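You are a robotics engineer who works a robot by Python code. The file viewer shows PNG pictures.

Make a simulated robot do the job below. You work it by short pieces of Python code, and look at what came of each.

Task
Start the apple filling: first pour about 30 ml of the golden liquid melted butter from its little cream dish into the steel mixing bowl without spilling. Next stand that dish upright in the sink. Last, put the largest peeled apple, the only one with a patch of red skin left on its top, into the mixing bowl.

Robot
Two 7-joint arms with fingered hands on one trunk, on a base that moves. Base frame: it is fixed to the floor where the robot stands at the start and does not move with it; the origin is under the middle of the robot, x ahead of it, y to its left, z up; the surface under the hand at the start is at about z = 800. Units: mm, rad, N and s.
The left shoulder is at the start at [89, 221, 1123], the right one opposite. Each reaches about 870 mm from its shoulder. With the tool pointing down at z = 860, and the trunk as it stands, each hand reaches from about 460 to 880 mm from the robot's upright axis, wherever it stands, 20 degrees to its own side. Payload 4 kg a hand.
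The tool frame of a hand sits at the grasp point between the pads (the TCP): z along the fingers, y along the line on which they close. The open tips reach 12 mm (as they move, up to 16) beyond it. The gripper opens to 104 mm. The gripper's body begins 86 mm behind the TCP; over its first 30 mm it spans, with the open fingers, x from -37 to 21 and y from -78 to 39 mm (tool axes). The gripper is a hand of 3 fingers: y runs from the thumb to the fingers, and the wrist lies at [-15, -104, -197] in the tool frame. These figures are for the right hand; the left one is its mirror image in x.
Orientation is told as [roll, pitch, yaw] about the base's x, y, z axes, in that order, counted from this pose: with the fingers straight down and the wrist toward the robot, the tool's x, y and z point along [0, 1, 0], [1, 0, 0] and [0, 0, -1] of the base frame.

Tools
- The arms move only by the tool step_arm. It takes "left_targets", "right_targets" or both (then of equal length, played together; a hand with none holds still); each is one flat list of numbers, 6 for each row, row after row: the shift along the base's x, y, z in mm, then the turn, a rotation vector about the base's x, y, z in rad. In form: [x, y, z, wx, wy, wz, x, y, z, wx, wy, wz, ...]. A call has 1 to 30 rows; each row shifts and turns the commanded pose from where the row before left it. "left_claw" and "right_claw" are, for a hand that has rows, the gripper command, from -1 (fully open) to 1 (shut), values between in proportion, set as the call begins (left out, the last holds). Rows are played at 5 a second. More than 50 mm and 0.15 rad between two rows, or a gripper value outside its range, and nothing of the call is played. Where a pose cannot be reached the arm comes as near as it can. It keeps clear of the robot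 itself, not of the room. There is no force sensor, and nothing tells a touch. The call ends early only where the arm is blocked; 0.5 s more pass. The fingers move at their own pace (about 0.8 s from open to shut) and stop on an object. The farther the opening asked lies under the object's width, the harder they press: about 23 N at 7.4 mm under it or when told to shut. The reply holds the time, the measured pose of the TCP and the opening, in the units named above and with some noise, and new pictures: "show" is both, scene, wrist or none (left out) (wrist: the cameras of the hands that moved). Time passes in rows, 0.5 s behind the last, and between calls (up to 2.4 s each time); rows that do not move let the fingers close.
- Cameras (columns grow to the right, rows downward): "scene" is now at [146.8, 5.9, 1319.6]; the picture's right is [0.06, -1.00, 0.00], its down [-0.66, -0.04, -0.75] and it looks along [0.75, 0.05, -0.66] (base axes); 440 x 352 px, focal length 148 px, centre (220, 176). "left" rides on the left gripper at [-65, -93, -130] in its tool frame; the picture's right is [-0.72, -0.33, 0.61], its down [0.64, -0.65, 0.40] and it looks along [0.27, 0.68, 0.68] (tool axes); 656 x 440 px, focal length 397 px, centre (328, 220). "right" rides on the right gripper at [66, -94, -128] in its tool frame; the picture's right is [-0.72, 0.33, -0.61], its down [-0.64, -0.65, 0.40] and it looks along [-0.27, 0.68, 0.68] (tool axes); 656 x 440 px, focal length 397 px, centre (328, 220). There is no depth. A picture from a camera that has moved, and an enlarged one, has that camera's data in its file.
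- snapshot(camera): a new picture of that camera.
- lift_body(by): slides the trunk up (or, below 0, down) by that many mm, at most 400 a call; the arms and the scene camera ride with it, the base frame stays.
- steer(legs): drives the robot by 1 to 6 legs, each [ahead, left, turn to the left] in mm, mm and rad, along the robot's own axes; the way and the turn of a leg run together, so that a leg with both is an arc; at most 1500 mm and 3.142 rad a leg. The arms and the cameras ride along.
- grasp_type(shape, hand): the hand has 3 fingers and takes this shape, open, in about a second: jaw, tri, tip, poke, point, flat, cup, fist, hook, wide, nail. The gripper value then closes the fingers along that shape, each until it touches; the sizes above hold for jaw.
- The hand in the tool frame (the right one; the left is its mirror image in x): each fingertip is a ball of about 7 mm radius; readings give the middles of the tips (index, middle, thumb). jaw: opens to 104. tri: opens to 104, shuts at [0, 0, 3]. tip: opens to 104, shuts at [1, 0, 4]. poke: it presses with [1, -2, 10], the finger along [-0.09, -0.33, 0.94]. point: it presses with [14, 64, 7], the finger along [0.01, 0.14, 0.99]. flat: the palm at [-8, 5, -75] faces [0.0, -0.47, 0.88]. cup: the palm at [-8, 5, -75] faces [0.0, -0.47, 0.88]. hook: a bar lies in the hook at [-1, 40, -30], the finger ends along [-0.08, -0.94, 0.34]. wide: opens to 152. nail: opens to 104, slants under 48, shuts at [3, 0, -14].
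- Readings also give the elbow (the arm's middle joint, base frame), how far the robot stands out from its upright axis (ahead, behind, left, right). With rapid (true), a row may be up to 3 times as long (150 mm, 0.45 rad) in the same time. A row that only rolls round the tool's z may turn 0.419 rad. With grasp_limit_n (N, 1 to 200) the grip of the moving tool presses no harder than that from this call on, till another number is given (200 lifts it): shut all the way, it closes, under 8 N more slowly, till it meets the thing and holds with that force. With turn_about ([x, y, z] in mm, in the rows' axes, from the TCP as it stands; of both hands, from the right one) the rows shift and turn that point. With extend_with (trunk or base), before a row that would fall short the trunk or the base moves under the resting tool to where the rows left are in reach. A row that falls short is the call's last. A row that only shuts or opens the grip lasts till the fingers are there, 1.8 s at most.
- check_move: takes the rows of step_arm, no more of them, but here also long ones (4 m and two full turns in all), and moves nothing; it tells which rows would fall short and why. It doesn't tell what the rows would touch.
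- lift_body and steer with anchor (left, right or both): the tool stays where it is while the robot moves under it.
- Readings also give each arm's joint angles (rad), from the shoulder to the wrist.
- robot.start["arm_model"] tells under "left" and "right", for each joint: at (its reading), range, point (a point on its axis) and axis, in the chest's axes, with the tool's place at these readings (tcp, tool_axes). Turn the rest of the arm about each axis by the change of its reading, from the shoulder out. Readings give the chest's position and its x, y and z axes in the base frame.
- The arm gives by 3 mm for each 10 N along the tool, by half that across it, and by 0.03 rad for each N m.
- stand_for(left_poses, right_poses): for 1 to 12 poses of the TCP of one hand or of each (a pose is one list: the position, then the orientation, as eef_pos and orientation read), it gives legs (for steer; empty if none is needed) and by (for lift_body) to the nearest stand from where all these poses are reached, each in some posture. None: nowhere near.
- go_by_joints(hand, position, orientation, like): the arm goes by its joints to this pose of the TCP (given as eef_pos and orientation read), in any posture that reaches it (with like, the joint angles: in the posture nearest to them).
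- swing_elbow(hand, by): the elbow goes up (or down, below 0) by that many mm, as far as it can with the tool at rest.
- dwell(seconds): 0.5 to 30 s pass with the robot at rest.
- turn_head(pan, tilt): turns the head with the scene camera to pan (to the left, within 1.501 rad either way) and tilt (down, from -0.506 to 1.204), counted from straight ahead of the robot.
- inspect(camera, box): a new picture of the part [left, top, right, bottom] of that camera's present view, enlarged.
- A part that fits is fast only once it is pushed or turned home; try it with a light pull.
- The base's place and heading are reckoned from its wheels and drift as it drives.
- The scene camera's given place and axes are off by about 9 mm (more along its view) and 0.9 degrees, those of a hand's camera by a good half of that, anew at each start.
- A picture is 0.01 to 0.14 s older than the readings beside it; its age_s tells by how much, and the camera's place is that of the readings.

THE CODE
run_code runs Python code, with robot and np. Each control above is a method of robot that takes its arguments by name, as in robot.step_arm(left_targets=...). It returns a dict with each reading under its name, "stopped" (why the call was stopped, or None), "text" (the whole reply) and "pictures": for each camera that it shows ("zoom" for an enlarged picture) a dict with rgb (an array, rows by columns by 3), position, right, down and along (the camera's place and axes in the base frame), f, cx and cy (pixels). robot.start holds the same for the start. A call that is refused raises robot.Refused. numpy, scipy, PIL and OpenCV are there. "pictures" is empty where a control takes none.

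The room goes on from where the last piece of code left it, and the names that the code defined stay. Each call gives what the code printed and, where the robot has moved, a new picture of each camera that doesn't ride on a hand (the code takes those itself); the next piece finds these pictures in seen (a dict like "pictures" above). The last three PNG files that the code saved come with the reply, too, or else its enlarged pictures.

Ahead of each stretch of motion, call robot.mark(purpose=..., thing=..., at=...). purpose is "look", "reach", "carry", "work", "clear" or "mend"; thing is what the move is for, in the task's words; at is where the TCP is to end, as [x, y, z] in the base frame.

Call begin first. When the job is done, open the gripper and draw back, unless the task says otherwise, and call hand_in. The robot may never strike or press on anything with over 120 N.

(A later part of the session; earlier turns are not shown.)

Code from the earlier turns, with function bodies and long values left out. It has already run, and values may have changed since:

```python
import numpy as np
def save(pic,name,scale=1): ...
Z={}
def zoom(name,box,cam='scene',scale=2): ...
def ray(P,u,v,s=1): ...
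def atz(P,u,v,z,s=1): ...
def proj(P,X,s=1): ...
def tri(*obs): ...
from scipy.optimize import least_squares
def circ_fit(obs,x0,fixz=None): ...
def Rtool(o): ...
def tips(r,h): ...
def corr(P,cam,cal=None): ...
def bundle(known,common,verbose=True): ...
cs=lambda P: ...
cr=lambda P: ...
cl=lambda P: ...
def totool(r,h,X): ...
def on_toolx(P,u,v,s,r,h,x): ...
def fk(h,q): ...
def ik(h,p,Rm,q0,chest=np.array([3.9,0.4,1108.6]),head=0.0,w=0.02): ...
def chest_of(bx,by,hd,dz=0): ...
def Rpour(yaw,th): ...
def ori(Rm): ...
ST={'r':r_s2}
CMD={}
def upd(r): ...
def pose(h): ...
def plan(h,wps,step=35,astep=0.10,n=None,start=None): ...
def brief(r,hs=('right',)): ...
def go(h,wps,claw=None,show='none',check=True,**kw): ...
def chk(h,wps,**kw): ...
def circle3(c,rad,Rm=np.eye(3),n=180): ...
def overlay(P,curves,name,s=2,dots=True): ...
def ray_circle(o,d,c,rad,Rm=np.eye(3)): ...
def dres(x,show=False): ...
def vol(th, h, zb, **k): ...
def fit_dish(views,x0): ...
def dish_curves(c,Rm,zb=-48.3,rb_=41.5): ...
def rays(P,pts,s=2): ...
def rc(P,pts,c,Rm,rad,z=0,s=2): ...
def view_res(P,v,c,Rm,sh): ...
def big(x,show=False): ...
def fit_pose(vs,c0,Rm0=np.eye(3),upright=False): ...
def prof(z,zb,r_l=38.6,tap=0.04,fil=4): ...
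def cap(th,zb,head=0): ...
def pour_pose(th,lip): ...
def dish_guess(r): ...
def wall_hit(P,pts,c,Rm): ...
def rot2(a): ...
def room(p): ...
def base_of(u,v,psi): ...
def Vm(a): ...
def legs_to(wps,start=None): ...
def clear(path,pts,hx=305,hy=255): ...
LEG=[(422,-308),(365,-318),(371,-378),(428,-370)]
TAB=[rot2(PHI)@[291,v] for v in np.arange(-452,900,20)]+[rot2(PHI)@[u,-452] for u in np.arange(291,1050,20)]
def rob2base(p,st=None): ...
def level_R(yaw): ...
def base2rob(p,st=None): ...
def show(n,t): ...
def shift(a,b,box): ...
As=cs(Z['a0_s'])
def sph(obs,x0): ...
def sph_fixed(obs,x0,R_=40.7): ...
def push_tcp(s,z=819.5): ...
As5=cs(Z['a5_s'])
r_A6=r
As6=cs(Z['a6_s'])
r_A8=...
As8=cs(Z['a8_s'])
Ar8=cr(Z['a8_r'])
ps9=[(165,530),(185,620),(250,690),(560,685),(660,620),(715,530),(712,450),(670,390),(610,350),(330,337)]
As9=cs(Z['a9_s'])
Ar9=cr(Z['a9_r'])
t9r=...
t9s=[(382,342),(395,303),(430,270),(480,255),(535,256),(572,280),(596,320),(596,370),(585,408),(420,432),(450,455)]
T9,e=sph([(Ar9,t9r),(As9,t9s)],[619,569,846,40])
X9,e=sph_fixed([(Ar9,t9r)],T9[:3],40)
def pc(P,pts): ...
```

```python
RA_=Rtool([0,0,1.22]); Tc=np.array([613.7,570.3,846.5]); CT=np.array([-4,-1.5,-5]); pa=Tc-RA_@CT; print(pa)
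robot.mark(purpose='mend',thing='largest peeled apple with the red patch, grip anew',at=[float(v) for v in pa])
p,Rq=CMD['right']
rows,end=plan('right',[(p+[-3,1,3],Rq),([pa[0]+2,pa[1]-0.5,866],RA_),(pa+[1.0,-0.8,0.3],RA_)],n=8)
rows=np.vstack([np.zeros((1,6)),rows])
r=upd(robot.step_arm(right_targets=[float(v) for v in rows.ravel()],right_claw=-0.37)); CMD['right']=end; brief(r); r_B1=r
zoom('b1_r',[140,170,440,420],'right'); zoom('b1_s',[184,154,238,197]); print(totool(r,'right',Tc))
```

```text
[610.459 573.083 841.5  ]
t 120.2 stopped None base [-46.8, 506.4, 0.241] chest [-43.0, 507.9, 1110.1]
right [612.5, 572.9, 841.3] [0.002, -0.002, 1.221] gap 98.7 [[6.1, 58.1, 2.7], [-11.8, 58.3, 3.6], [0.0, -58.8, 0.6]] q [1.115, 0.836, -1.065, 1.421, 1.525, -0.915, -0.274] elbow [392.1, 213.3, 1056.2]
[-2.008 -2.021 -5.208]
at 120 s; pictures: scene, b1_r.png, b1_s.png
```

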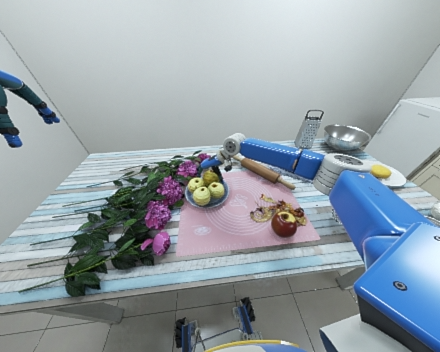

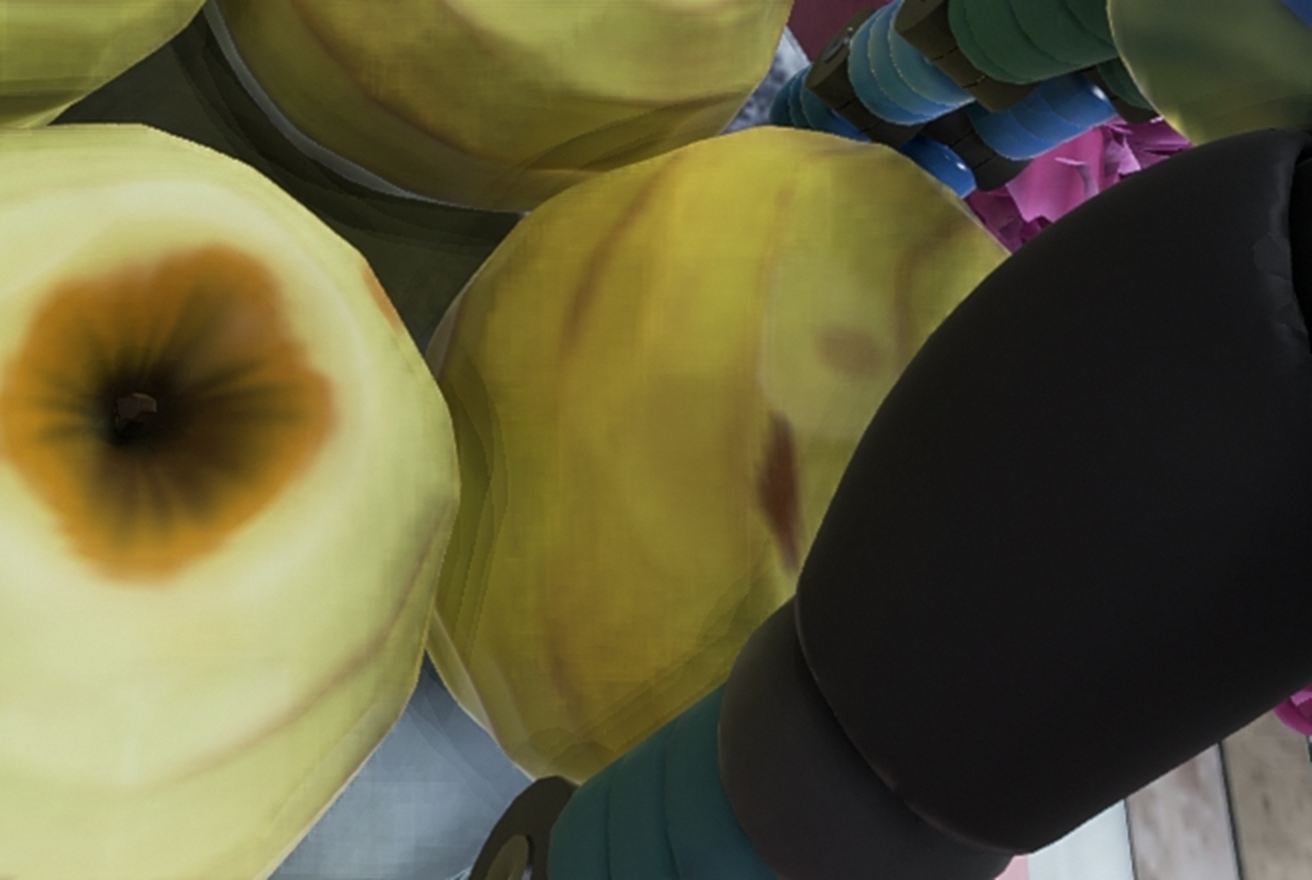

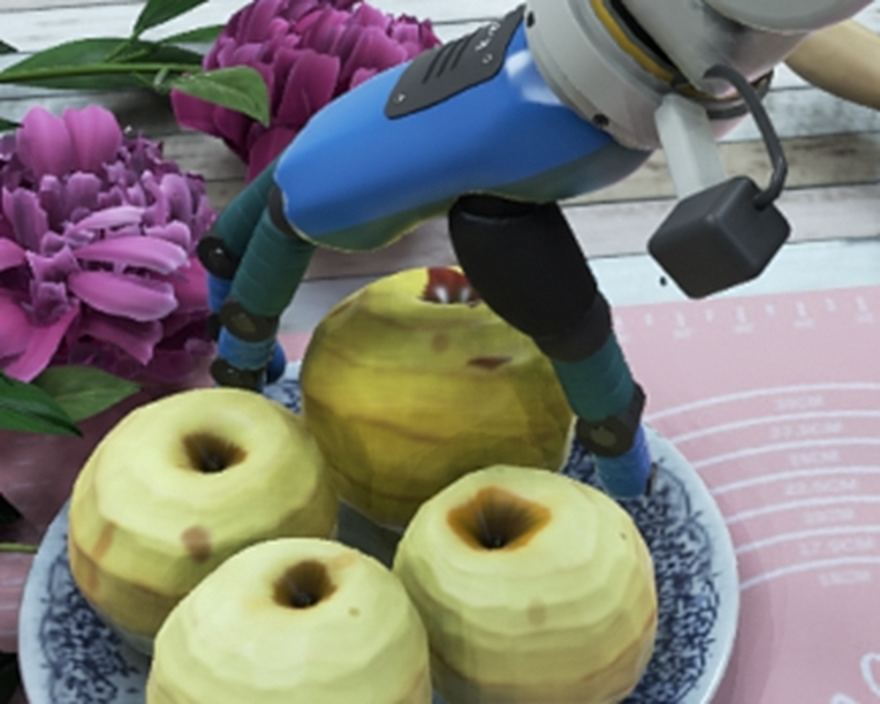

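```python
Ab=cr(Z['b1_r']); Sb=cs(Z['b1_s'])
tbr=[(427,350),(465,285),(530,212),(600,170),(680,146),(760,126),(830,133),(900,150),(960,200),(1008,252),(428,655),(470,712),(530,775),(575,784)]
tbs=[(300,380),(308,340),(345,297),(390,274),(430,266),(577,425),(568,460),(345,503),(390,528)]
Tb,e=sph([(Ab,tbr),(Sb,tbs)],T9); print(Tb.round(1),np.std(e).round(2),totool(r_B1,'right',Tb[:3]))
Xb,e=sph_fixed([(Ab,tbr)],T9[:3],40); print(Xb,totool(r_B1,'right',Xb))
print('N1',atz(Sb,495,528,868,2),atz(As9,533,452,868,2),'N2',atz(Sb,213,455,868,2),atz(As9,314,398,868,2),'spot',atz(Sb,490,362,870,2),atz(As9,530,328,870,2))
```

```text
[615.2 571.2 844.3  39.8] 0.79 [-3.092 -0.707 -2.995]
[615.87  571.648 843.694] [-3.59  -0.017 -2.401]
N1 [540.704 551.171 868.   ] [542.685 551.15  868.   ] N2 [568.758 627.526 868.   ] [569.723 628.053 868.   ] spot [602.684 554.647 870.   ] [602.77  554.246 870.   ]
at 120 s; pictures: none, as the robot has not moved
```

```python
robot.mark(purpose='carry',thing='largest peeled apple to the mixing bowl',at=[935,-255,850])
d=np.array([[-1.0,0.35,-2.3],[0,0,-0.1],[0,0,0.1],[0,0,0.2],[0.5,-0.2,2],[1.5,-0.5,5],[2,-0.7,8],[1.5,-0.5,8],[0.5,0,4]])
rows=np.hstack([d,np.zeros((len(d),3))])
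r=upd(robot.step_arm(right_targets=[float(v) for v in rows.ravel()],right_claw=0.18,grasp_limit_n=12)); p,Rq=CMD['right']; CMD['right']=(p+d.sum(0),Rq); brief(r); r_B2=r
zoom('b2_r',[140,170,440,420],'right'); zoom('b2_s',[184,146,238,189])
```

```text
t 122.4 stopped None base [-46.8, 506.4, 0.241] chest [-42.3, 508.3, 1110.1]
right [616.7, 571.4, 866.8] [0.003, -0.002, 1.221] gap 71.7 [[5.4, 43.6, 3.6], [-9.8, 46.0, 4.0], [0.0, -40.5, 3.3]] q [1.147, 0.85, -1.038, 1.421, 1.548, -0.96, -0.274] elbow [394.9, 214.6, 1066.3]
at 123 s; pictures: scene, b2_r.png, b2_s.png
```

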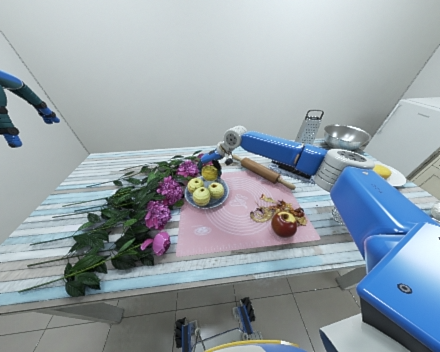

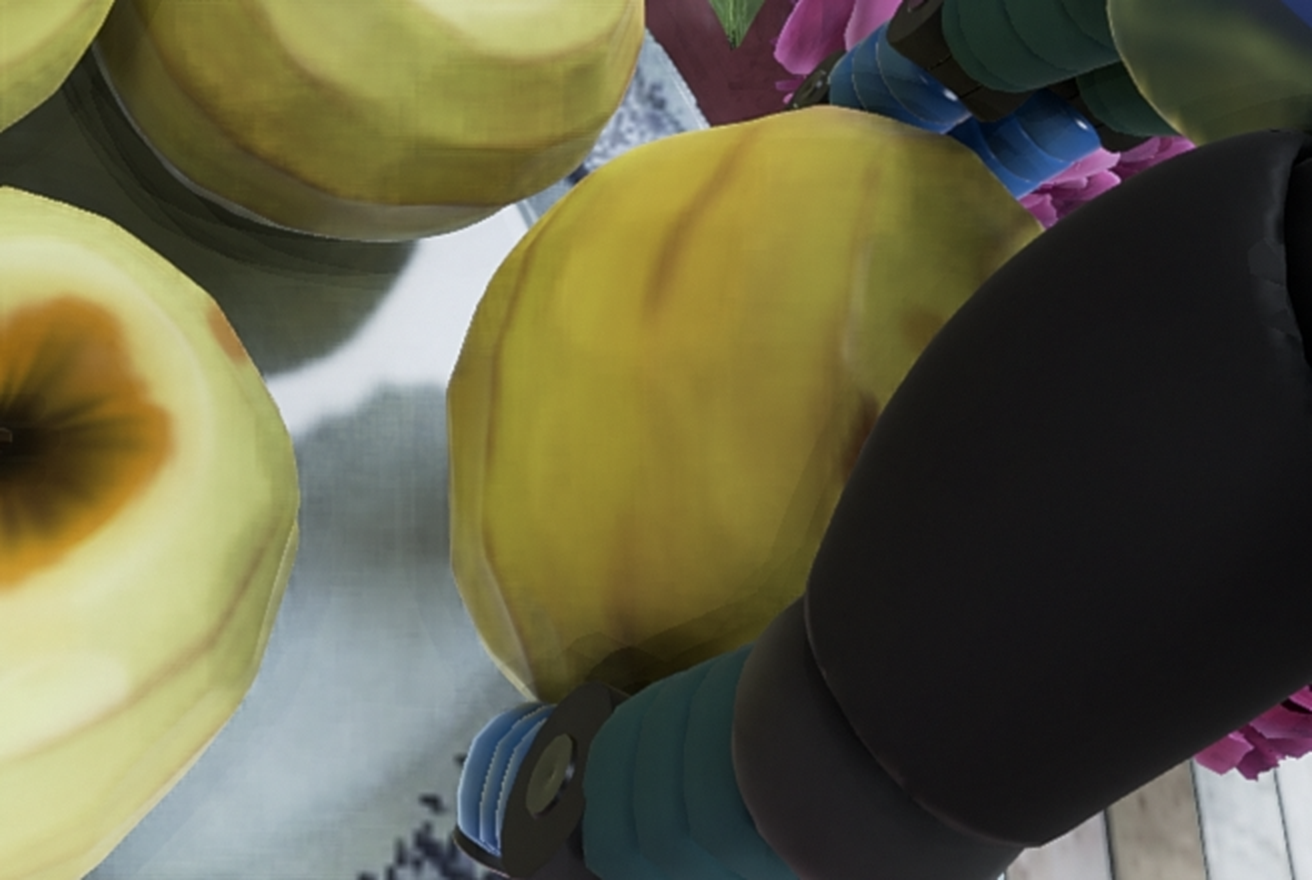

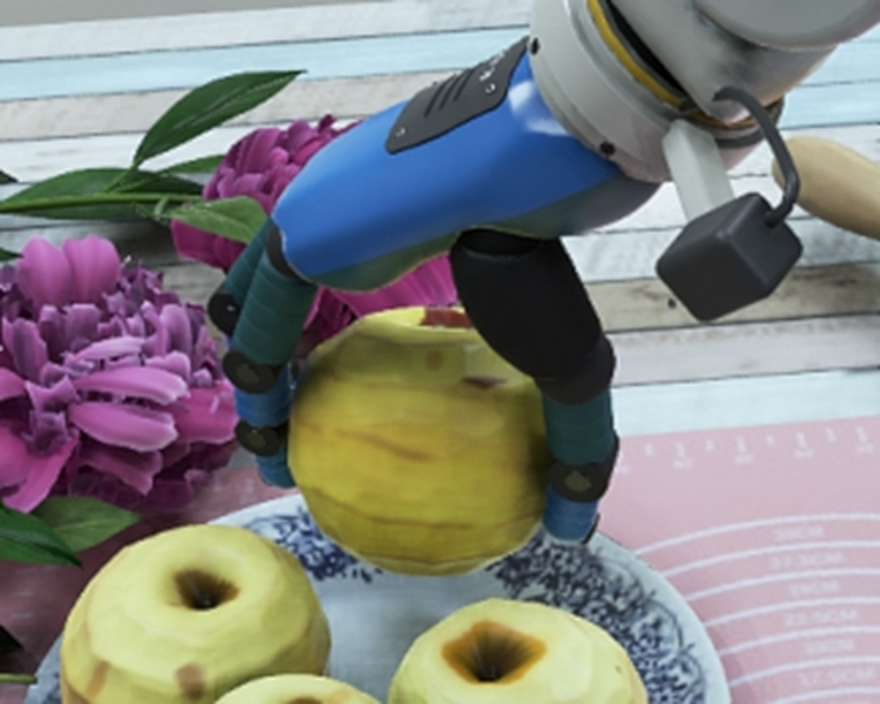

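```python
zoom('b3_r',[140,170,440,420],'right')
def sil_pts(z,c_tool,R_=40):
    """yellow outline along rays from the predicted centre"""
    pass
t2b=[(447,390),(470,320),(520,242),(590,172),(680,133),(760,115),(830,105),(900,120),(965,145),(1040,225),(451,560),(470,630),(500,675),(535,700)]
Xc,e=sph_fixed([(cr(Z['b2_r']),t2b)],[617,571,870],40); print(Xc,totool(r_B2,'right',Xc),e)
print('shift since',shift(Z['b2_r'],Z['b3_r'],(260,70,420,310)))
r=upd(robot.dwell(seconds=1.5)); brief(r)
zoom('b4_r',[140,170,440,420],'right'); print('shift after 1.5 s',shift(Z['b3_r'],Z['b4_r'],(260,70,420,310)))
```

```text
[621.617 572.598 875.026] [-4.184  2.827 -8.233] [ 0.1  0.1 -0.2  0.1 -0.7 -0.6  0.6  0.6  0.9 -1.   0.   0.7  0.3 -0.9]
shift since ((0.0234304571472137, -0.05769449916796532), 0.8836901593208313)
t 124.3 stopped None base [-46.8, 506.4, 0.241] chest [-42.3, 508.3, 1110.1]
right [616.6, 571.4, 866.6] [0.003, -0.002, 1.221] gap 71.8 [[5.6, 43.5, 4.0], [-9.8, 46.0, 4.0], [0.0, -40.5, 3.3]] q [1.147, 0.85, -1.038, 1.421, 1.548, -0.96, -0.274] elbow [394.9, 214.6, 1066.3]
shift after 1.5 s ((0.09141213897963496, -0.2352054639927985), 0.8159902912378311)
at 125 s; pictures: scene, b3_r.png, b4_r.png
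```

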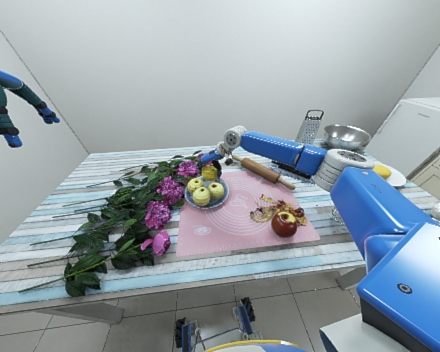

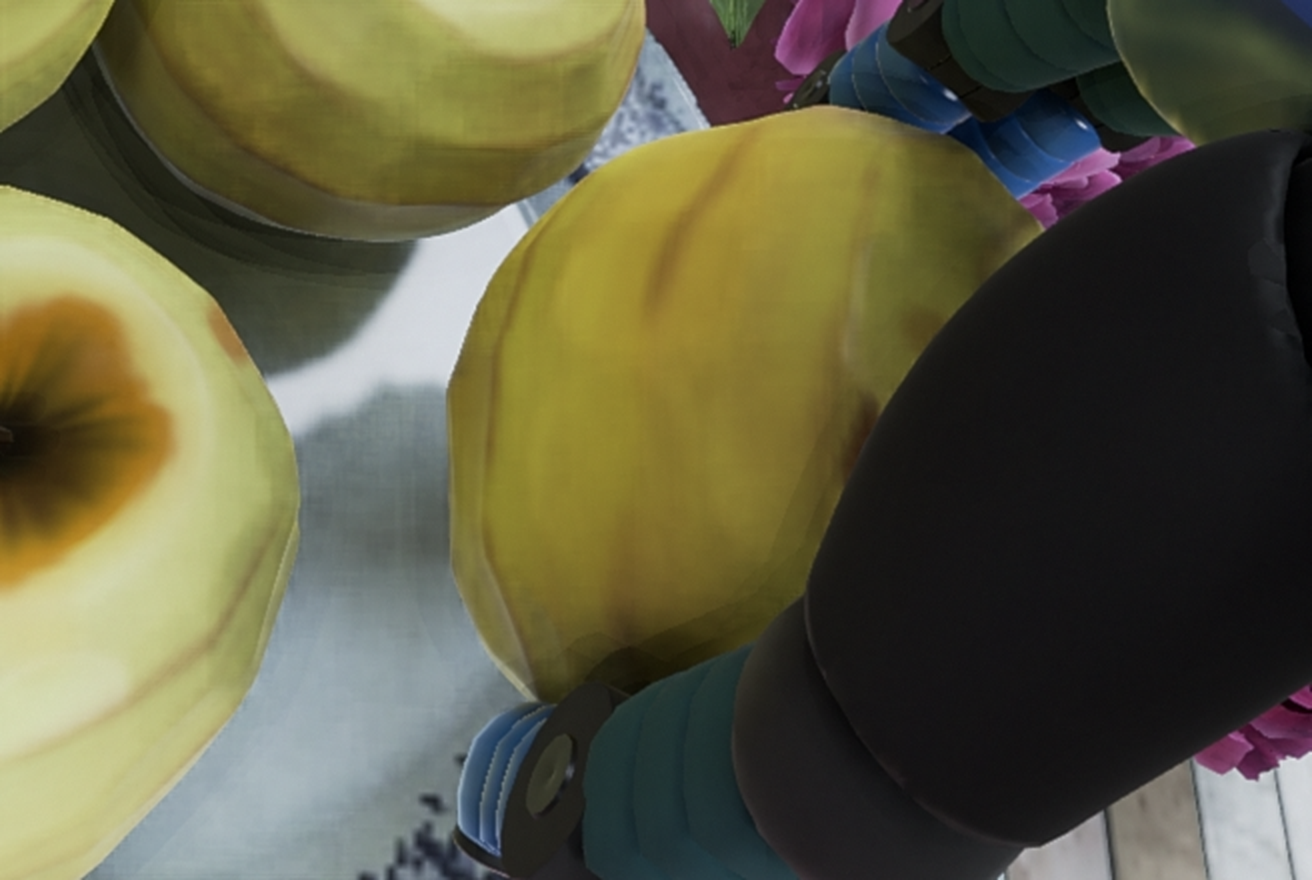

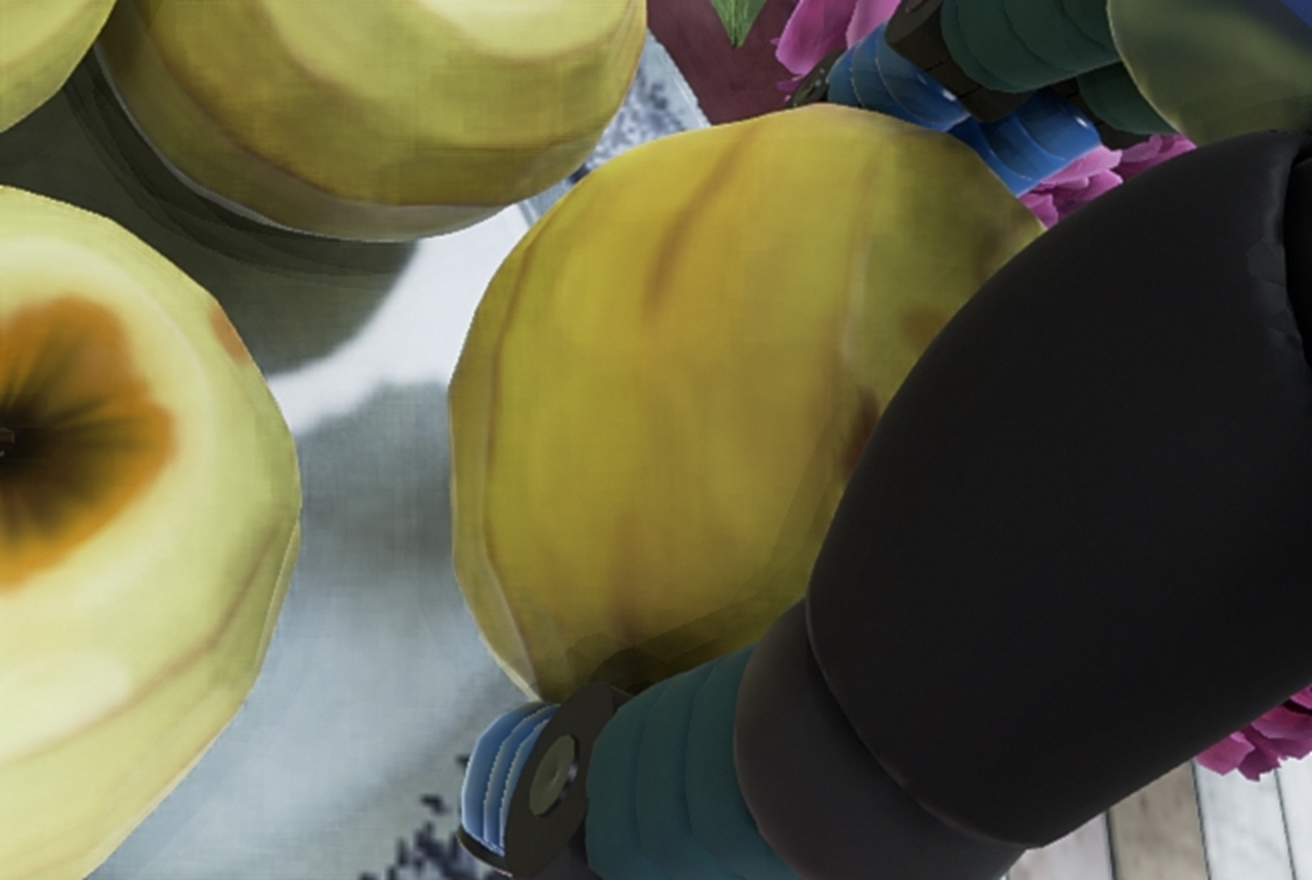

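```python
Sb2=cs(Z['b2_s'])
for n,a,b,z in [('N1 stem',(550,432),(490,662),868),('N2 stem',(335,395),(203,593),868)]:
    d_=atz(Sb2,*b,z,2)-atz(As,*a,z,2); print(n,d_.round(1),np.linalg.norm(d_).round(1))
AT=totool(r_B2,'right',Xc)
Ab0=cs(Z['a0_bowl'])
old=np.array([[747.9,-79.9],[954.1,-56.5],[966.5,35.1],[744.8,2.4],[659.6,577.4]])
new=np.array([atz(Ab0,319,493,810.7,2)[:2],atz(Ab0,155,358,801,2)[:2],atz(Ab0,46,352,801,2)[:2],atz(Ab0,204,498,805,2)[:2],[637.6,566.8]]); print(new-old)
f=least_squares(lambda x:(old@rot2(x[2]).T+x[:2]-new).ravel(),[0,0,0],loss='soft_l1'); DR=f.x; print(DR,f.fun.round(1))
drift=lambda p:rot2(DR[2])@np.array(p[:2],float)+DR[:2]
BOWL=drift([968.3,-238]); print('bowl',BOWL, circ_fit([(Ab0,[(248,212),(280,187),(350,181),(450,197),(540,232),(594,277),(560,305),(460,310),(350,285),(275,250)],2)],[*BOWL,900,120],899.5)[0])
def stand(u,v,psi): b=base_of(u,v,psi); return np.array([*drift(b),b[2]+DR[2]])
qn=np.array(ST['r']['right_joint angles'])
for u,v,psi in [(100,-22,0.1),(100,-40,0.2),(100,-60,0.3),(95,-80,0.4)]:
    s_=stand(u,v,psi); LEGd=[drift(q) for q in LEG]; TABd=[drift(q) for q in TAB]
    for dz in (0,-50):
      out=[]
      for yaw in (-0.1,0.1):
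        q=ik('right',[750,-240,950],Rtool([0,0,yaw]),qn,chest_of(*s_,dz),s_[2])[0]
        q,e,ea,mg,pts=ik('right',[BOWL[0]-10,BOWL[1],835],Rtool([0,0,yaw]),q,chest_of(*s_,dz),s_[2]); out.append((round(q[3],2),round(e,1),round(mg,2)))
      print(u,v,psi,dz,out,'leg',clear([s_],LEGd),'trunk',clear([s_],TABd,150,100))
```

```text
N1 stem [-27.6   6.3   0. ] 28.3
N2 stem [-21.    6.8   0. ] 22.1
[[-13.586  -0.52 ]
 [-15.976  -0.218]
 [-15.954  -1.454]
 [ -7.789  -3.188]
 [-22.    -10.6  ]]
[-14.843 -12.666   0.012] [-0.3 -2.8  1.8 -0.6  0.6  0.8 -7.1 -0.2 -0.1  6.1]
bowl [ 956.347 -238.584] [ 956.449 -235.292  889.687  118.964]
100 -22 0.1 0 [(np.float64(0.65), np.float64(0.0), np.float64(0.61)), (np.float64(0.59), np.float64(0.0), np.float64(0.55))] leg 97 trunk 32
100 -22 0.1 -50 [(np.float64(0.72), np.float64(0.0), np.float64(0.68)), (np.float64(0.67), np.float64(0.0), np.float64(0.63))] leg 97 trunk 32
100 -40 0.2 0 [(np.float64(0.87), np.float64(0.0), np.float64(0.84)), (np.float64(0.84), np.float64(0.0), np.float64(0.8))] leg 98 trunk 24
100 -40 0.2 -50 [(np.float64(0.93), np.float64(0.0), np.float64(0.89)), (np.float64(0.89), np.float64(0.0), np.float64(0.85))] leg 98 trunk 24
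100 -60 0.3 0 [(np.float64(1.03), np.float64(0.0), np.float64(1.0)), (np.float64(1.0), np.float64(0.0), np.float64(0.97))] leg 93 trunk 18
100 -60 0.3 -50 [(np.float64(1.08), np.float64(0.0), np.float64(1.03)), (np.float64(1.05), np.float64(0.0), np.float64(1.01))] leg 93 trunk 18
95 -80 0.4 0 [(np.float64(1.13), np.float64(0.0), np.float64(1.08)), (np.float64(1.09), np.float64(0.0), np.float64(1.0))] leg 88 trunk 19
95 -80 0.4 -50 [(np.float64(1.17), np.float64(0.0), np.float64(1.02)), (np.float64(1.13), np.float64(0.0), np.float64(0.92))] leg 88 trunk 19
at 125 s; pictures: none, as the robot has not moved
```

```python
S_=stand(85,-40,0.2); legs,path=legs_to([S_]); print(S_,legs,clear(path,LEGd),clear(path,TABd,150,100))
hd=ST['r']['robot x, y, heading'][2]; p,Rq=CMD['right']
robot.mark(purpose='carry',thing='largest peeled apple to the mixing bowl',at=[float(BOWL[0]-8),float(BOWL[1]),835])
r=go('right',[(p+[4,-3,55],Rq),(rob2base([660,-150,962]),Rtool([0,0,1.0])),(rob2base([620,-300,968]),Rtool([0,0,hd+0.25]))],step=22,astep=0.06)
zoom('c1_r',[140,170,440,420],'right'); sh=shift(Z['b4_r'],Z['c1_r'],(260,70,420,310)); print('shift',sh)
zoom('c1_plate',[172,150,242,206])
if abs(r['right_finger_gap']-71.8)<2.5:
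    r=upd(robot.steer(legs=legs)); CMD.clear(); brief(r); r_C2=r
    zoom('c2_r',[140,170,440,420],'right'); print('shift',shift(Z['b4_r'],Z['c2_r'],(260,70,420,310)))
    zoom('c2_s',[200,100,330,204])
```

```text
[ 74.109 -42.875   0.312] [[-33.766698901663155, -561.5301609394246, 0.07145917651894695]] 101 39
t 129.1 stopped None base [-46.8, 506.4, 0.241] chest [-41.7, 507.2, 1111.1]
right [627.7, 362.5, 966.7] [0.005, 0.004, 0.495] gap 71.8 [[5.8, 44.0, 4.6], [-11.8, 46.2, 4.1], [1.6, -40.2, 3.0]] q [1.124, 1.422, -0.99, 1.778, 1.415, -1.007, 0.433] elbow [308.9, 74.3, 1152.8]
shift ((8.31028318629859, 0.7132574159446392), 0.17419824560483296)
t 132.8 stopped None base [72.2, -32.8, 0.301] chest [73.8, -30.1, 1109.9]
right [752.5, -134.1, 966.9] [0.003, -0.002, 0.556] gap 72.4 [[5.7, 43.1, 5.6], [-11.0, 45.7, 3.9], [0.1, -41.0, 3.2]] q [1.121, 1.424, -0.99, 1.782, 1.408, -1.002, 0.436] elbow [450.4, -439.2, 1155.3]
shift ((7.896434846044798, 3.591320965656834), 0.11489312795301278)
at 133 s; pictures: scene, c1_plate.png, c2_r.png, c2_s.png
```

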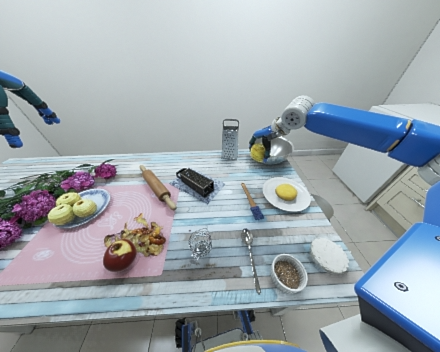

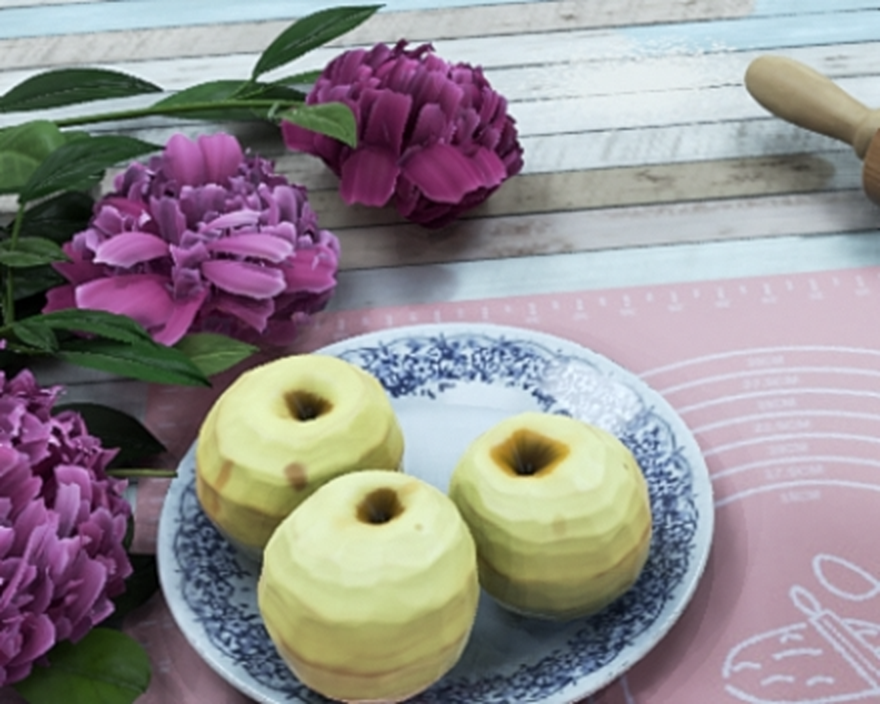

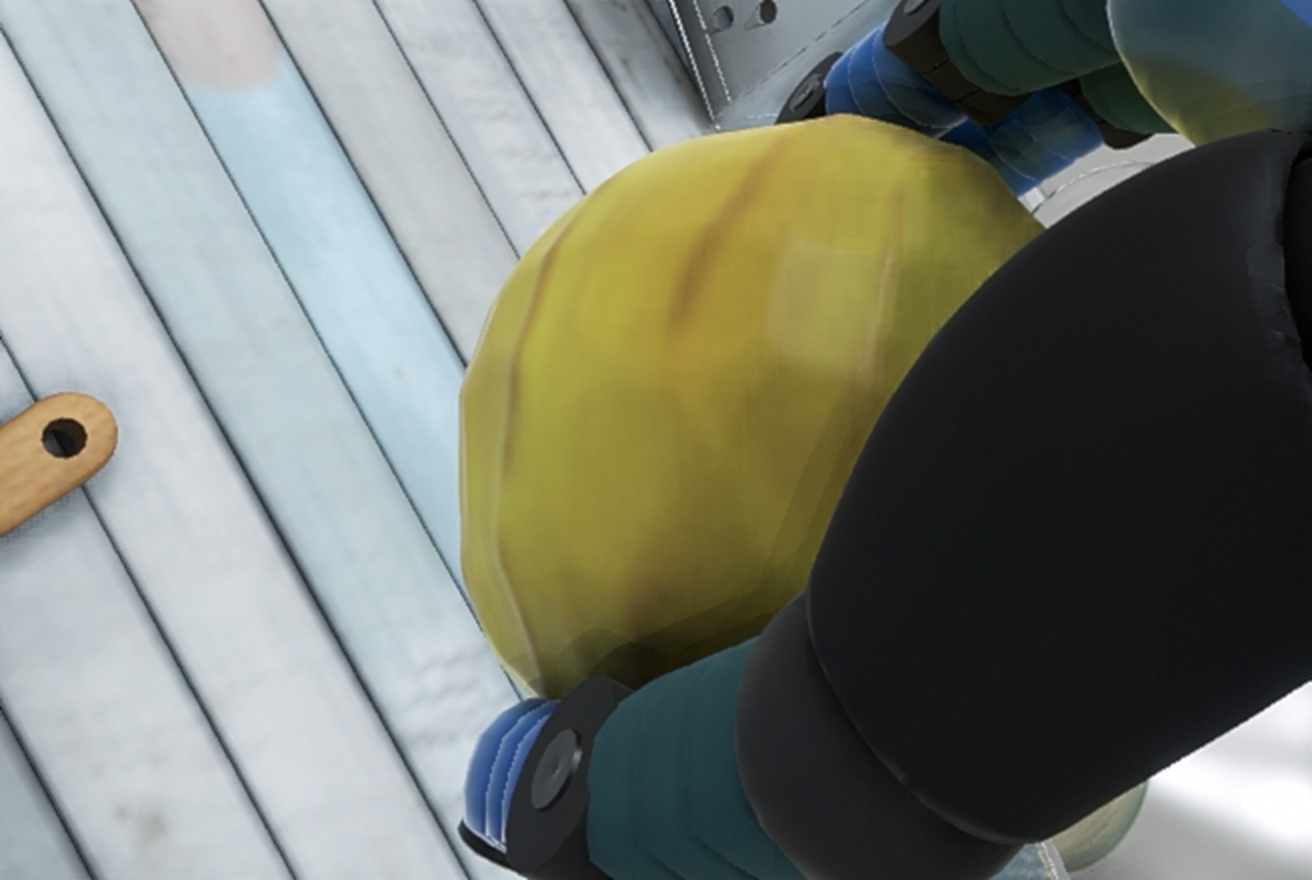

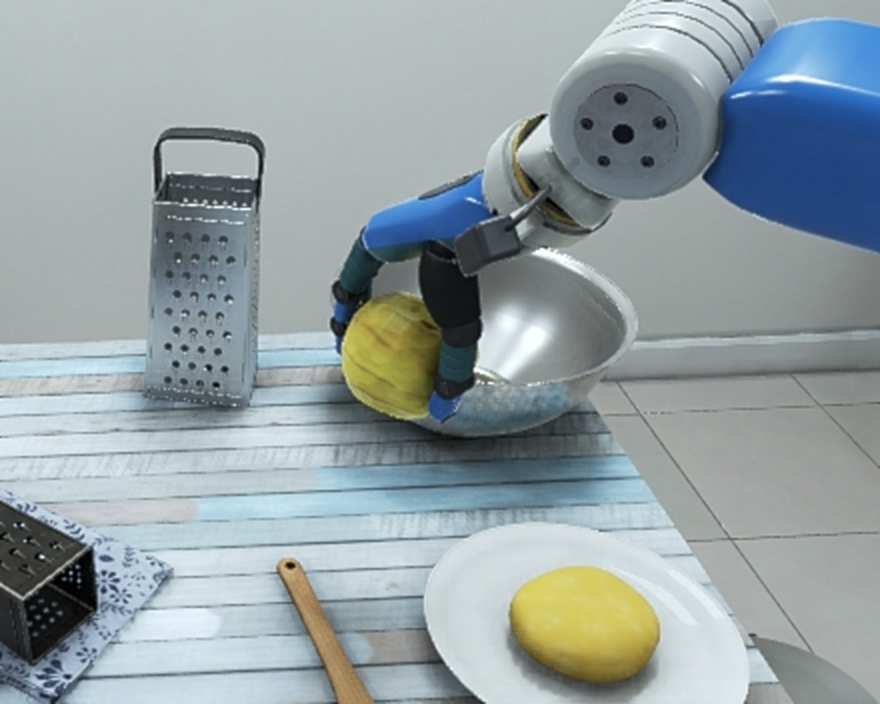

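```python
Sc=cs(Z['c2_s'])
bw=circ_fit([(Sc,[(560,251),(610,283),(637,325),(620,358),(570,380),(520,385),(332,285)],2)],[*BOWL,900,120],899.5); print('bowl',bw)
bh=tri((Sc,290,566,2),(cr(Z['c2_r']),64,438,2)); print('brush',bh,'was (749.9,-83.1) when bowl was (966.8,-242)')
print('grater',atz(Sc,247,407,801,2),atz(Sc,145,400,801,2),'before',atz(cs(Z['s9_bowl']),240,415,801,2),atz(cs(Z['s9_bowl']),135,408,801,2))
tc=[(460,400),(480,330),(530,250),(600,183),(680,142),(770,124),(840,114),(910,128),(970,150),(1040,225),(462,570),(485,635),(515,680),(545,698)]
Xc2,e=sph_fixed([(cr(Z['c2_r']),tc)],[752,-134,975],40); AT=totool(r_C2,'right',Xc2); print('apple in tool',AT)
BC=bw[0][:2]+[0,1.5]; RB_=Rtool([0,0,0.15]); pb=np.array([BC[0]-4,BC[1],0])-RB_@AT*[1,1,0]; print(pb)
wps=[([860,-205,968],Rtool([0,0,0.3])),([pb[0]-6,pb[1],955],RB_),([pb[0],pb[1],915],RB_),([pb[0],pb[1],858],RB_)]
chk('right',wps+[([pb[0],pb[1],830],RB_)],step=24,astep=0.06)
```

```text
bowl (array([ 955.408, -233.77 ,  899.678,  118.846]), np.float64(1.6125170312039565))
brush (array([736.503, -79.13 , 808.411]), [0.0, 0.0]) was (749.9,-83.1) when bowl was (966.8,-242)
grater [939.532 -52.259 801.   ] [946.685  37.256 801.   ] before [949.146 -59.015 801.   ] [965.644  31.614 801.   ]
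apple in tool [-6.544  3.001 -6.868]
[ 947.463 -226.248    0.   ]
17 every row is in reach
right fingertips at the last pose, as now bent (base frame): [[989.0, -214.0, 825.0], [994.0, -230.0, 826.0], [907.0, -232.0, 827.0]]
at 133 s; pictures: scene
```

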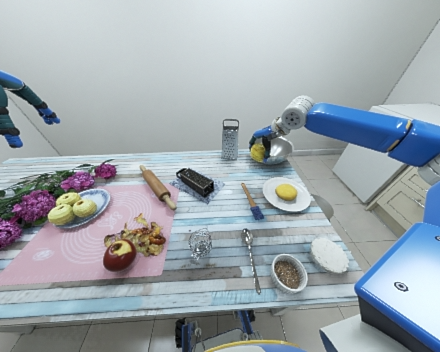

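```python
pb=np.array([947,-229.0])
robot.mark(purpose='carry',thing='largest peeled apple into the mixing bowl',at=[947,-229,835])
wps=[([860,-205,968],Rtool([0,0,0.3])),([pb[0]-6,pb[1],955],RB_),([pb[0],pb[1],915],RB_),([pb[0],pb[1],856],RB_)]
r=go('right',wps,step=22,astep=0.06,show='wrist'); r_D1=r
D1=r['pictures']['right']; save(D1,'d1.png',2); zoom('d1_r',[140,170,440,420],'right'); zoom('d1_s',[240,118,305,170])
```

```text
t 137.1 stopped None base [72.1, -32.6, 0.301] chest [74.4, -28.4, 1112.6]
right [947.7, -227.9, 856.6] [-0.005, -0.004, 0.152] gap 72.4 [[5.7, 43.1, 5.6], [-11.0, 45.7, 3.9], [0.1, -41.0, 3.2]] q [1.178, 0.904, -1.042, 0.642, 1.363, -0.85, 0.131] elbow [527.8, -310.4, 1083.7]
at 137 s; pictures: scene, d1.png, d1_r.png, d1_s.png
```

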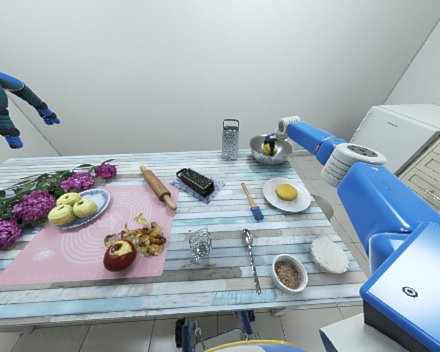

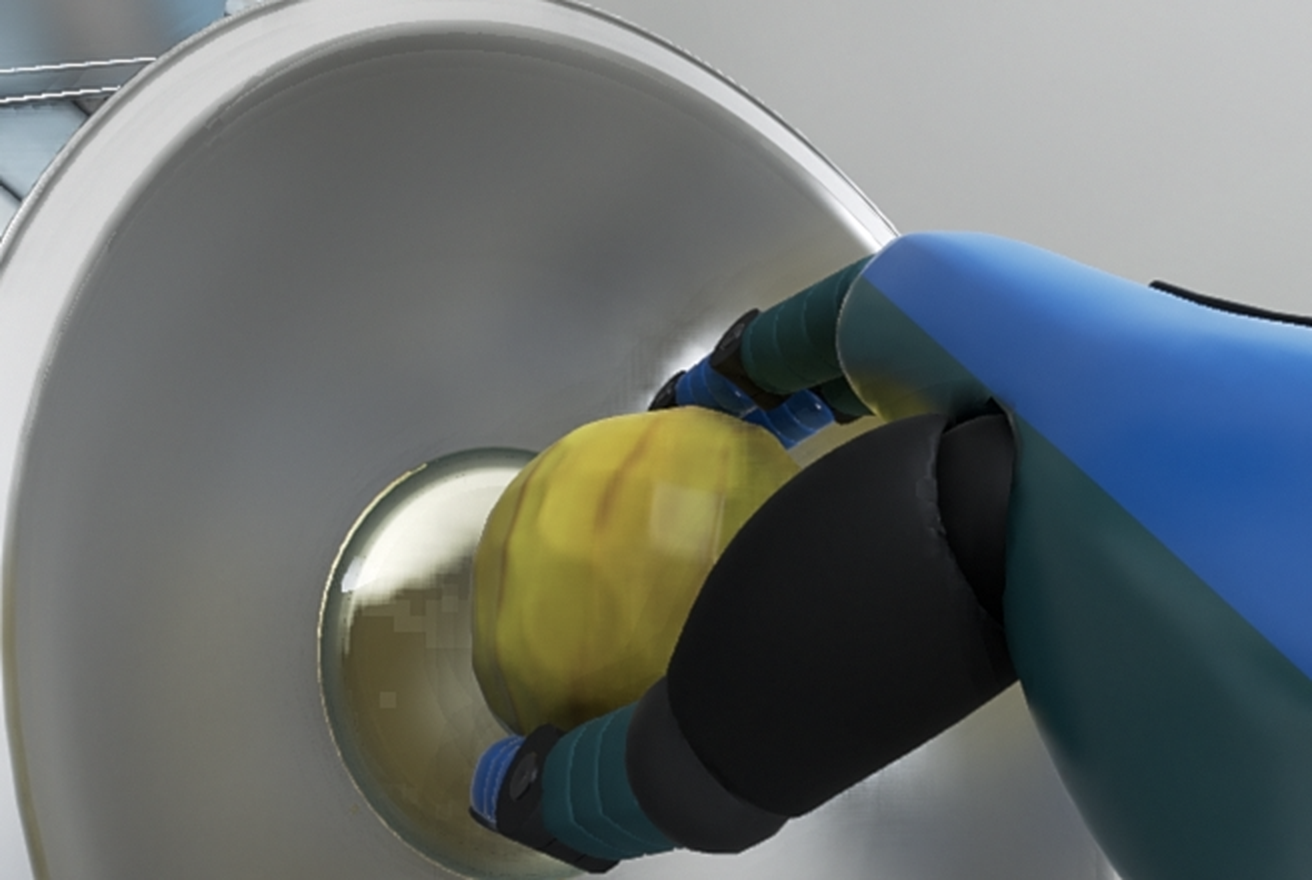

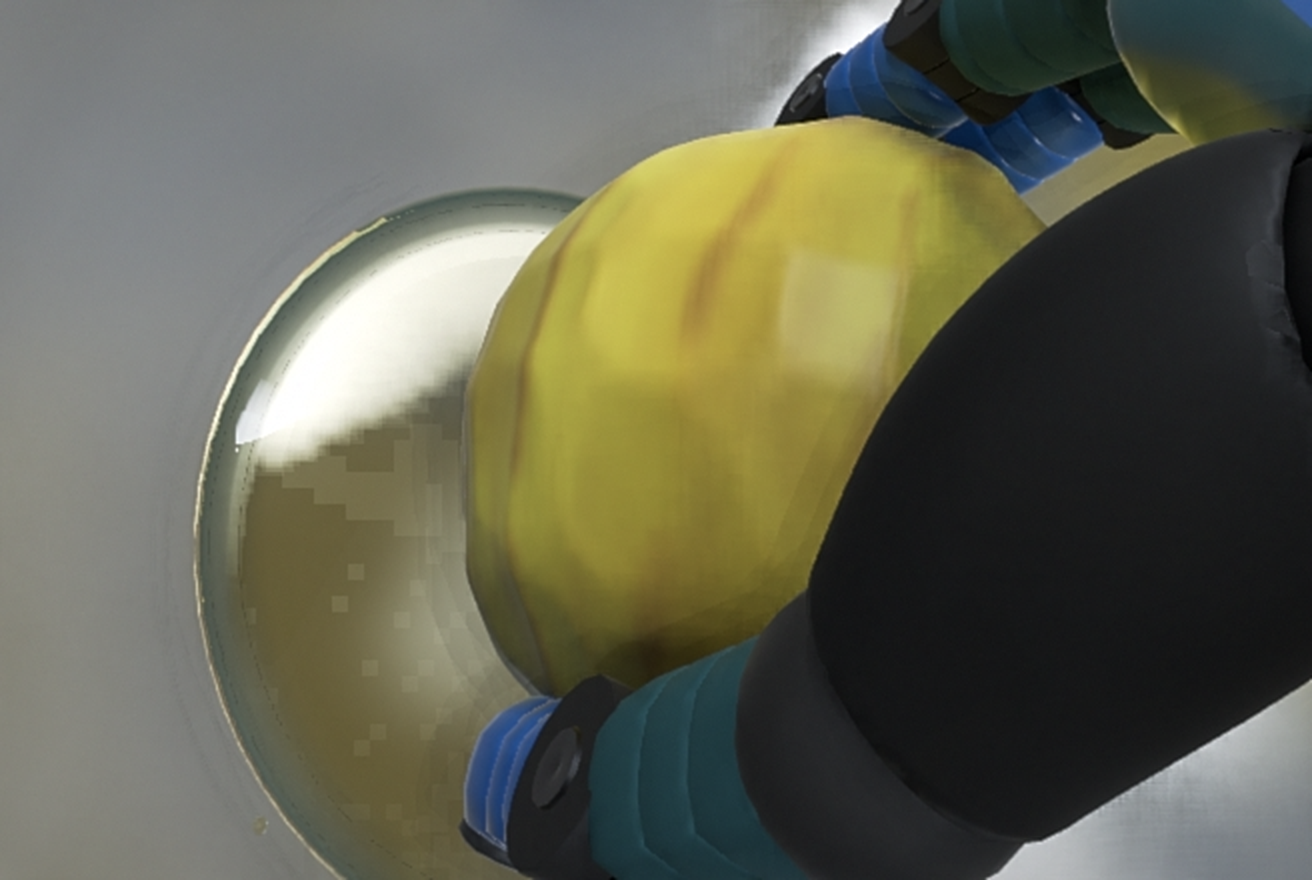

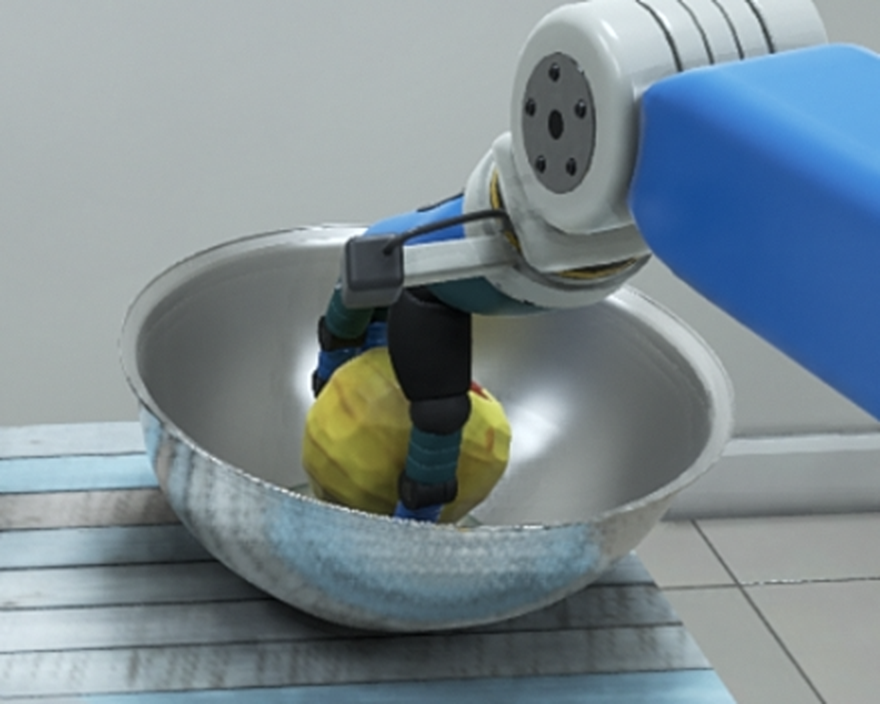

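```python
pool=[(580,197),(500,188),(420,203),(340,245),(270,310),(220,400),(195,520),(205,630),(245,750),(330,872)]
for z in (803,806,809): print(circ_fit([(cr(Z['d1_r']),pool,2)],[954,-235,z,53],z)[0][[0,1,3]])
p,Rq=CMD['right']
r=go('right',[(p+[0.5,0,-20.5],Rq)],n=5)
zoom('d2_r',[140,170,440,420],'right')
robot.mark(purpose='clear',thing='apple in the mixing bowl',at=[700,-250,1060])
r=upd(robot.step_arm(right_targets=[0]*6,right_claw=-0.29)); brief(r)
zoom('d3_r',[140,170,440,420],'right'); zoom('d3_s',[240,118,305,170])
```

```text
[ 959.093 -236.409   56.596]
[ 957.327 -235.512   55.671]
[ 955.561 -234.615   54.746]
t 138.6 stopped None base [72.2, -32.6, 0.301] chest [74.2, -28.1, 1112.6]
right [947.4, -229.6, 835.5] [-0.004, 0.0, 0.15] gap 60.1 [[5.7, 38.5, 4.8], [-10.7, 41.6, 4.2], [-0.4, -29.7, 2.6]] q [1.154, 0.874, -1.033, 0.6, 1.365, -0.819, 0.106] elbow [526.3, -305.3, 1073.0]
t 139.6 stopped None base [72.1, -32.7, 0.301] chest [73.9, -29.3, 1112.4]
right [946.9, -229.7, 835.4] [-0.004, 0.0, 0.15] gap 98.1 [[6.2, 55.9, 4.2], [-11.2, 56.1, 4.6], [0.4, -56.6, 2.1]] q [1.154, 0.874, -1.033, 0.602, 1.363, -0.819, 0.106] elbow [526.3, -305.3, 1073.0]
at 140 s; pictures: scene, d2_r.png, d3_r.png, d3_s.png
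```

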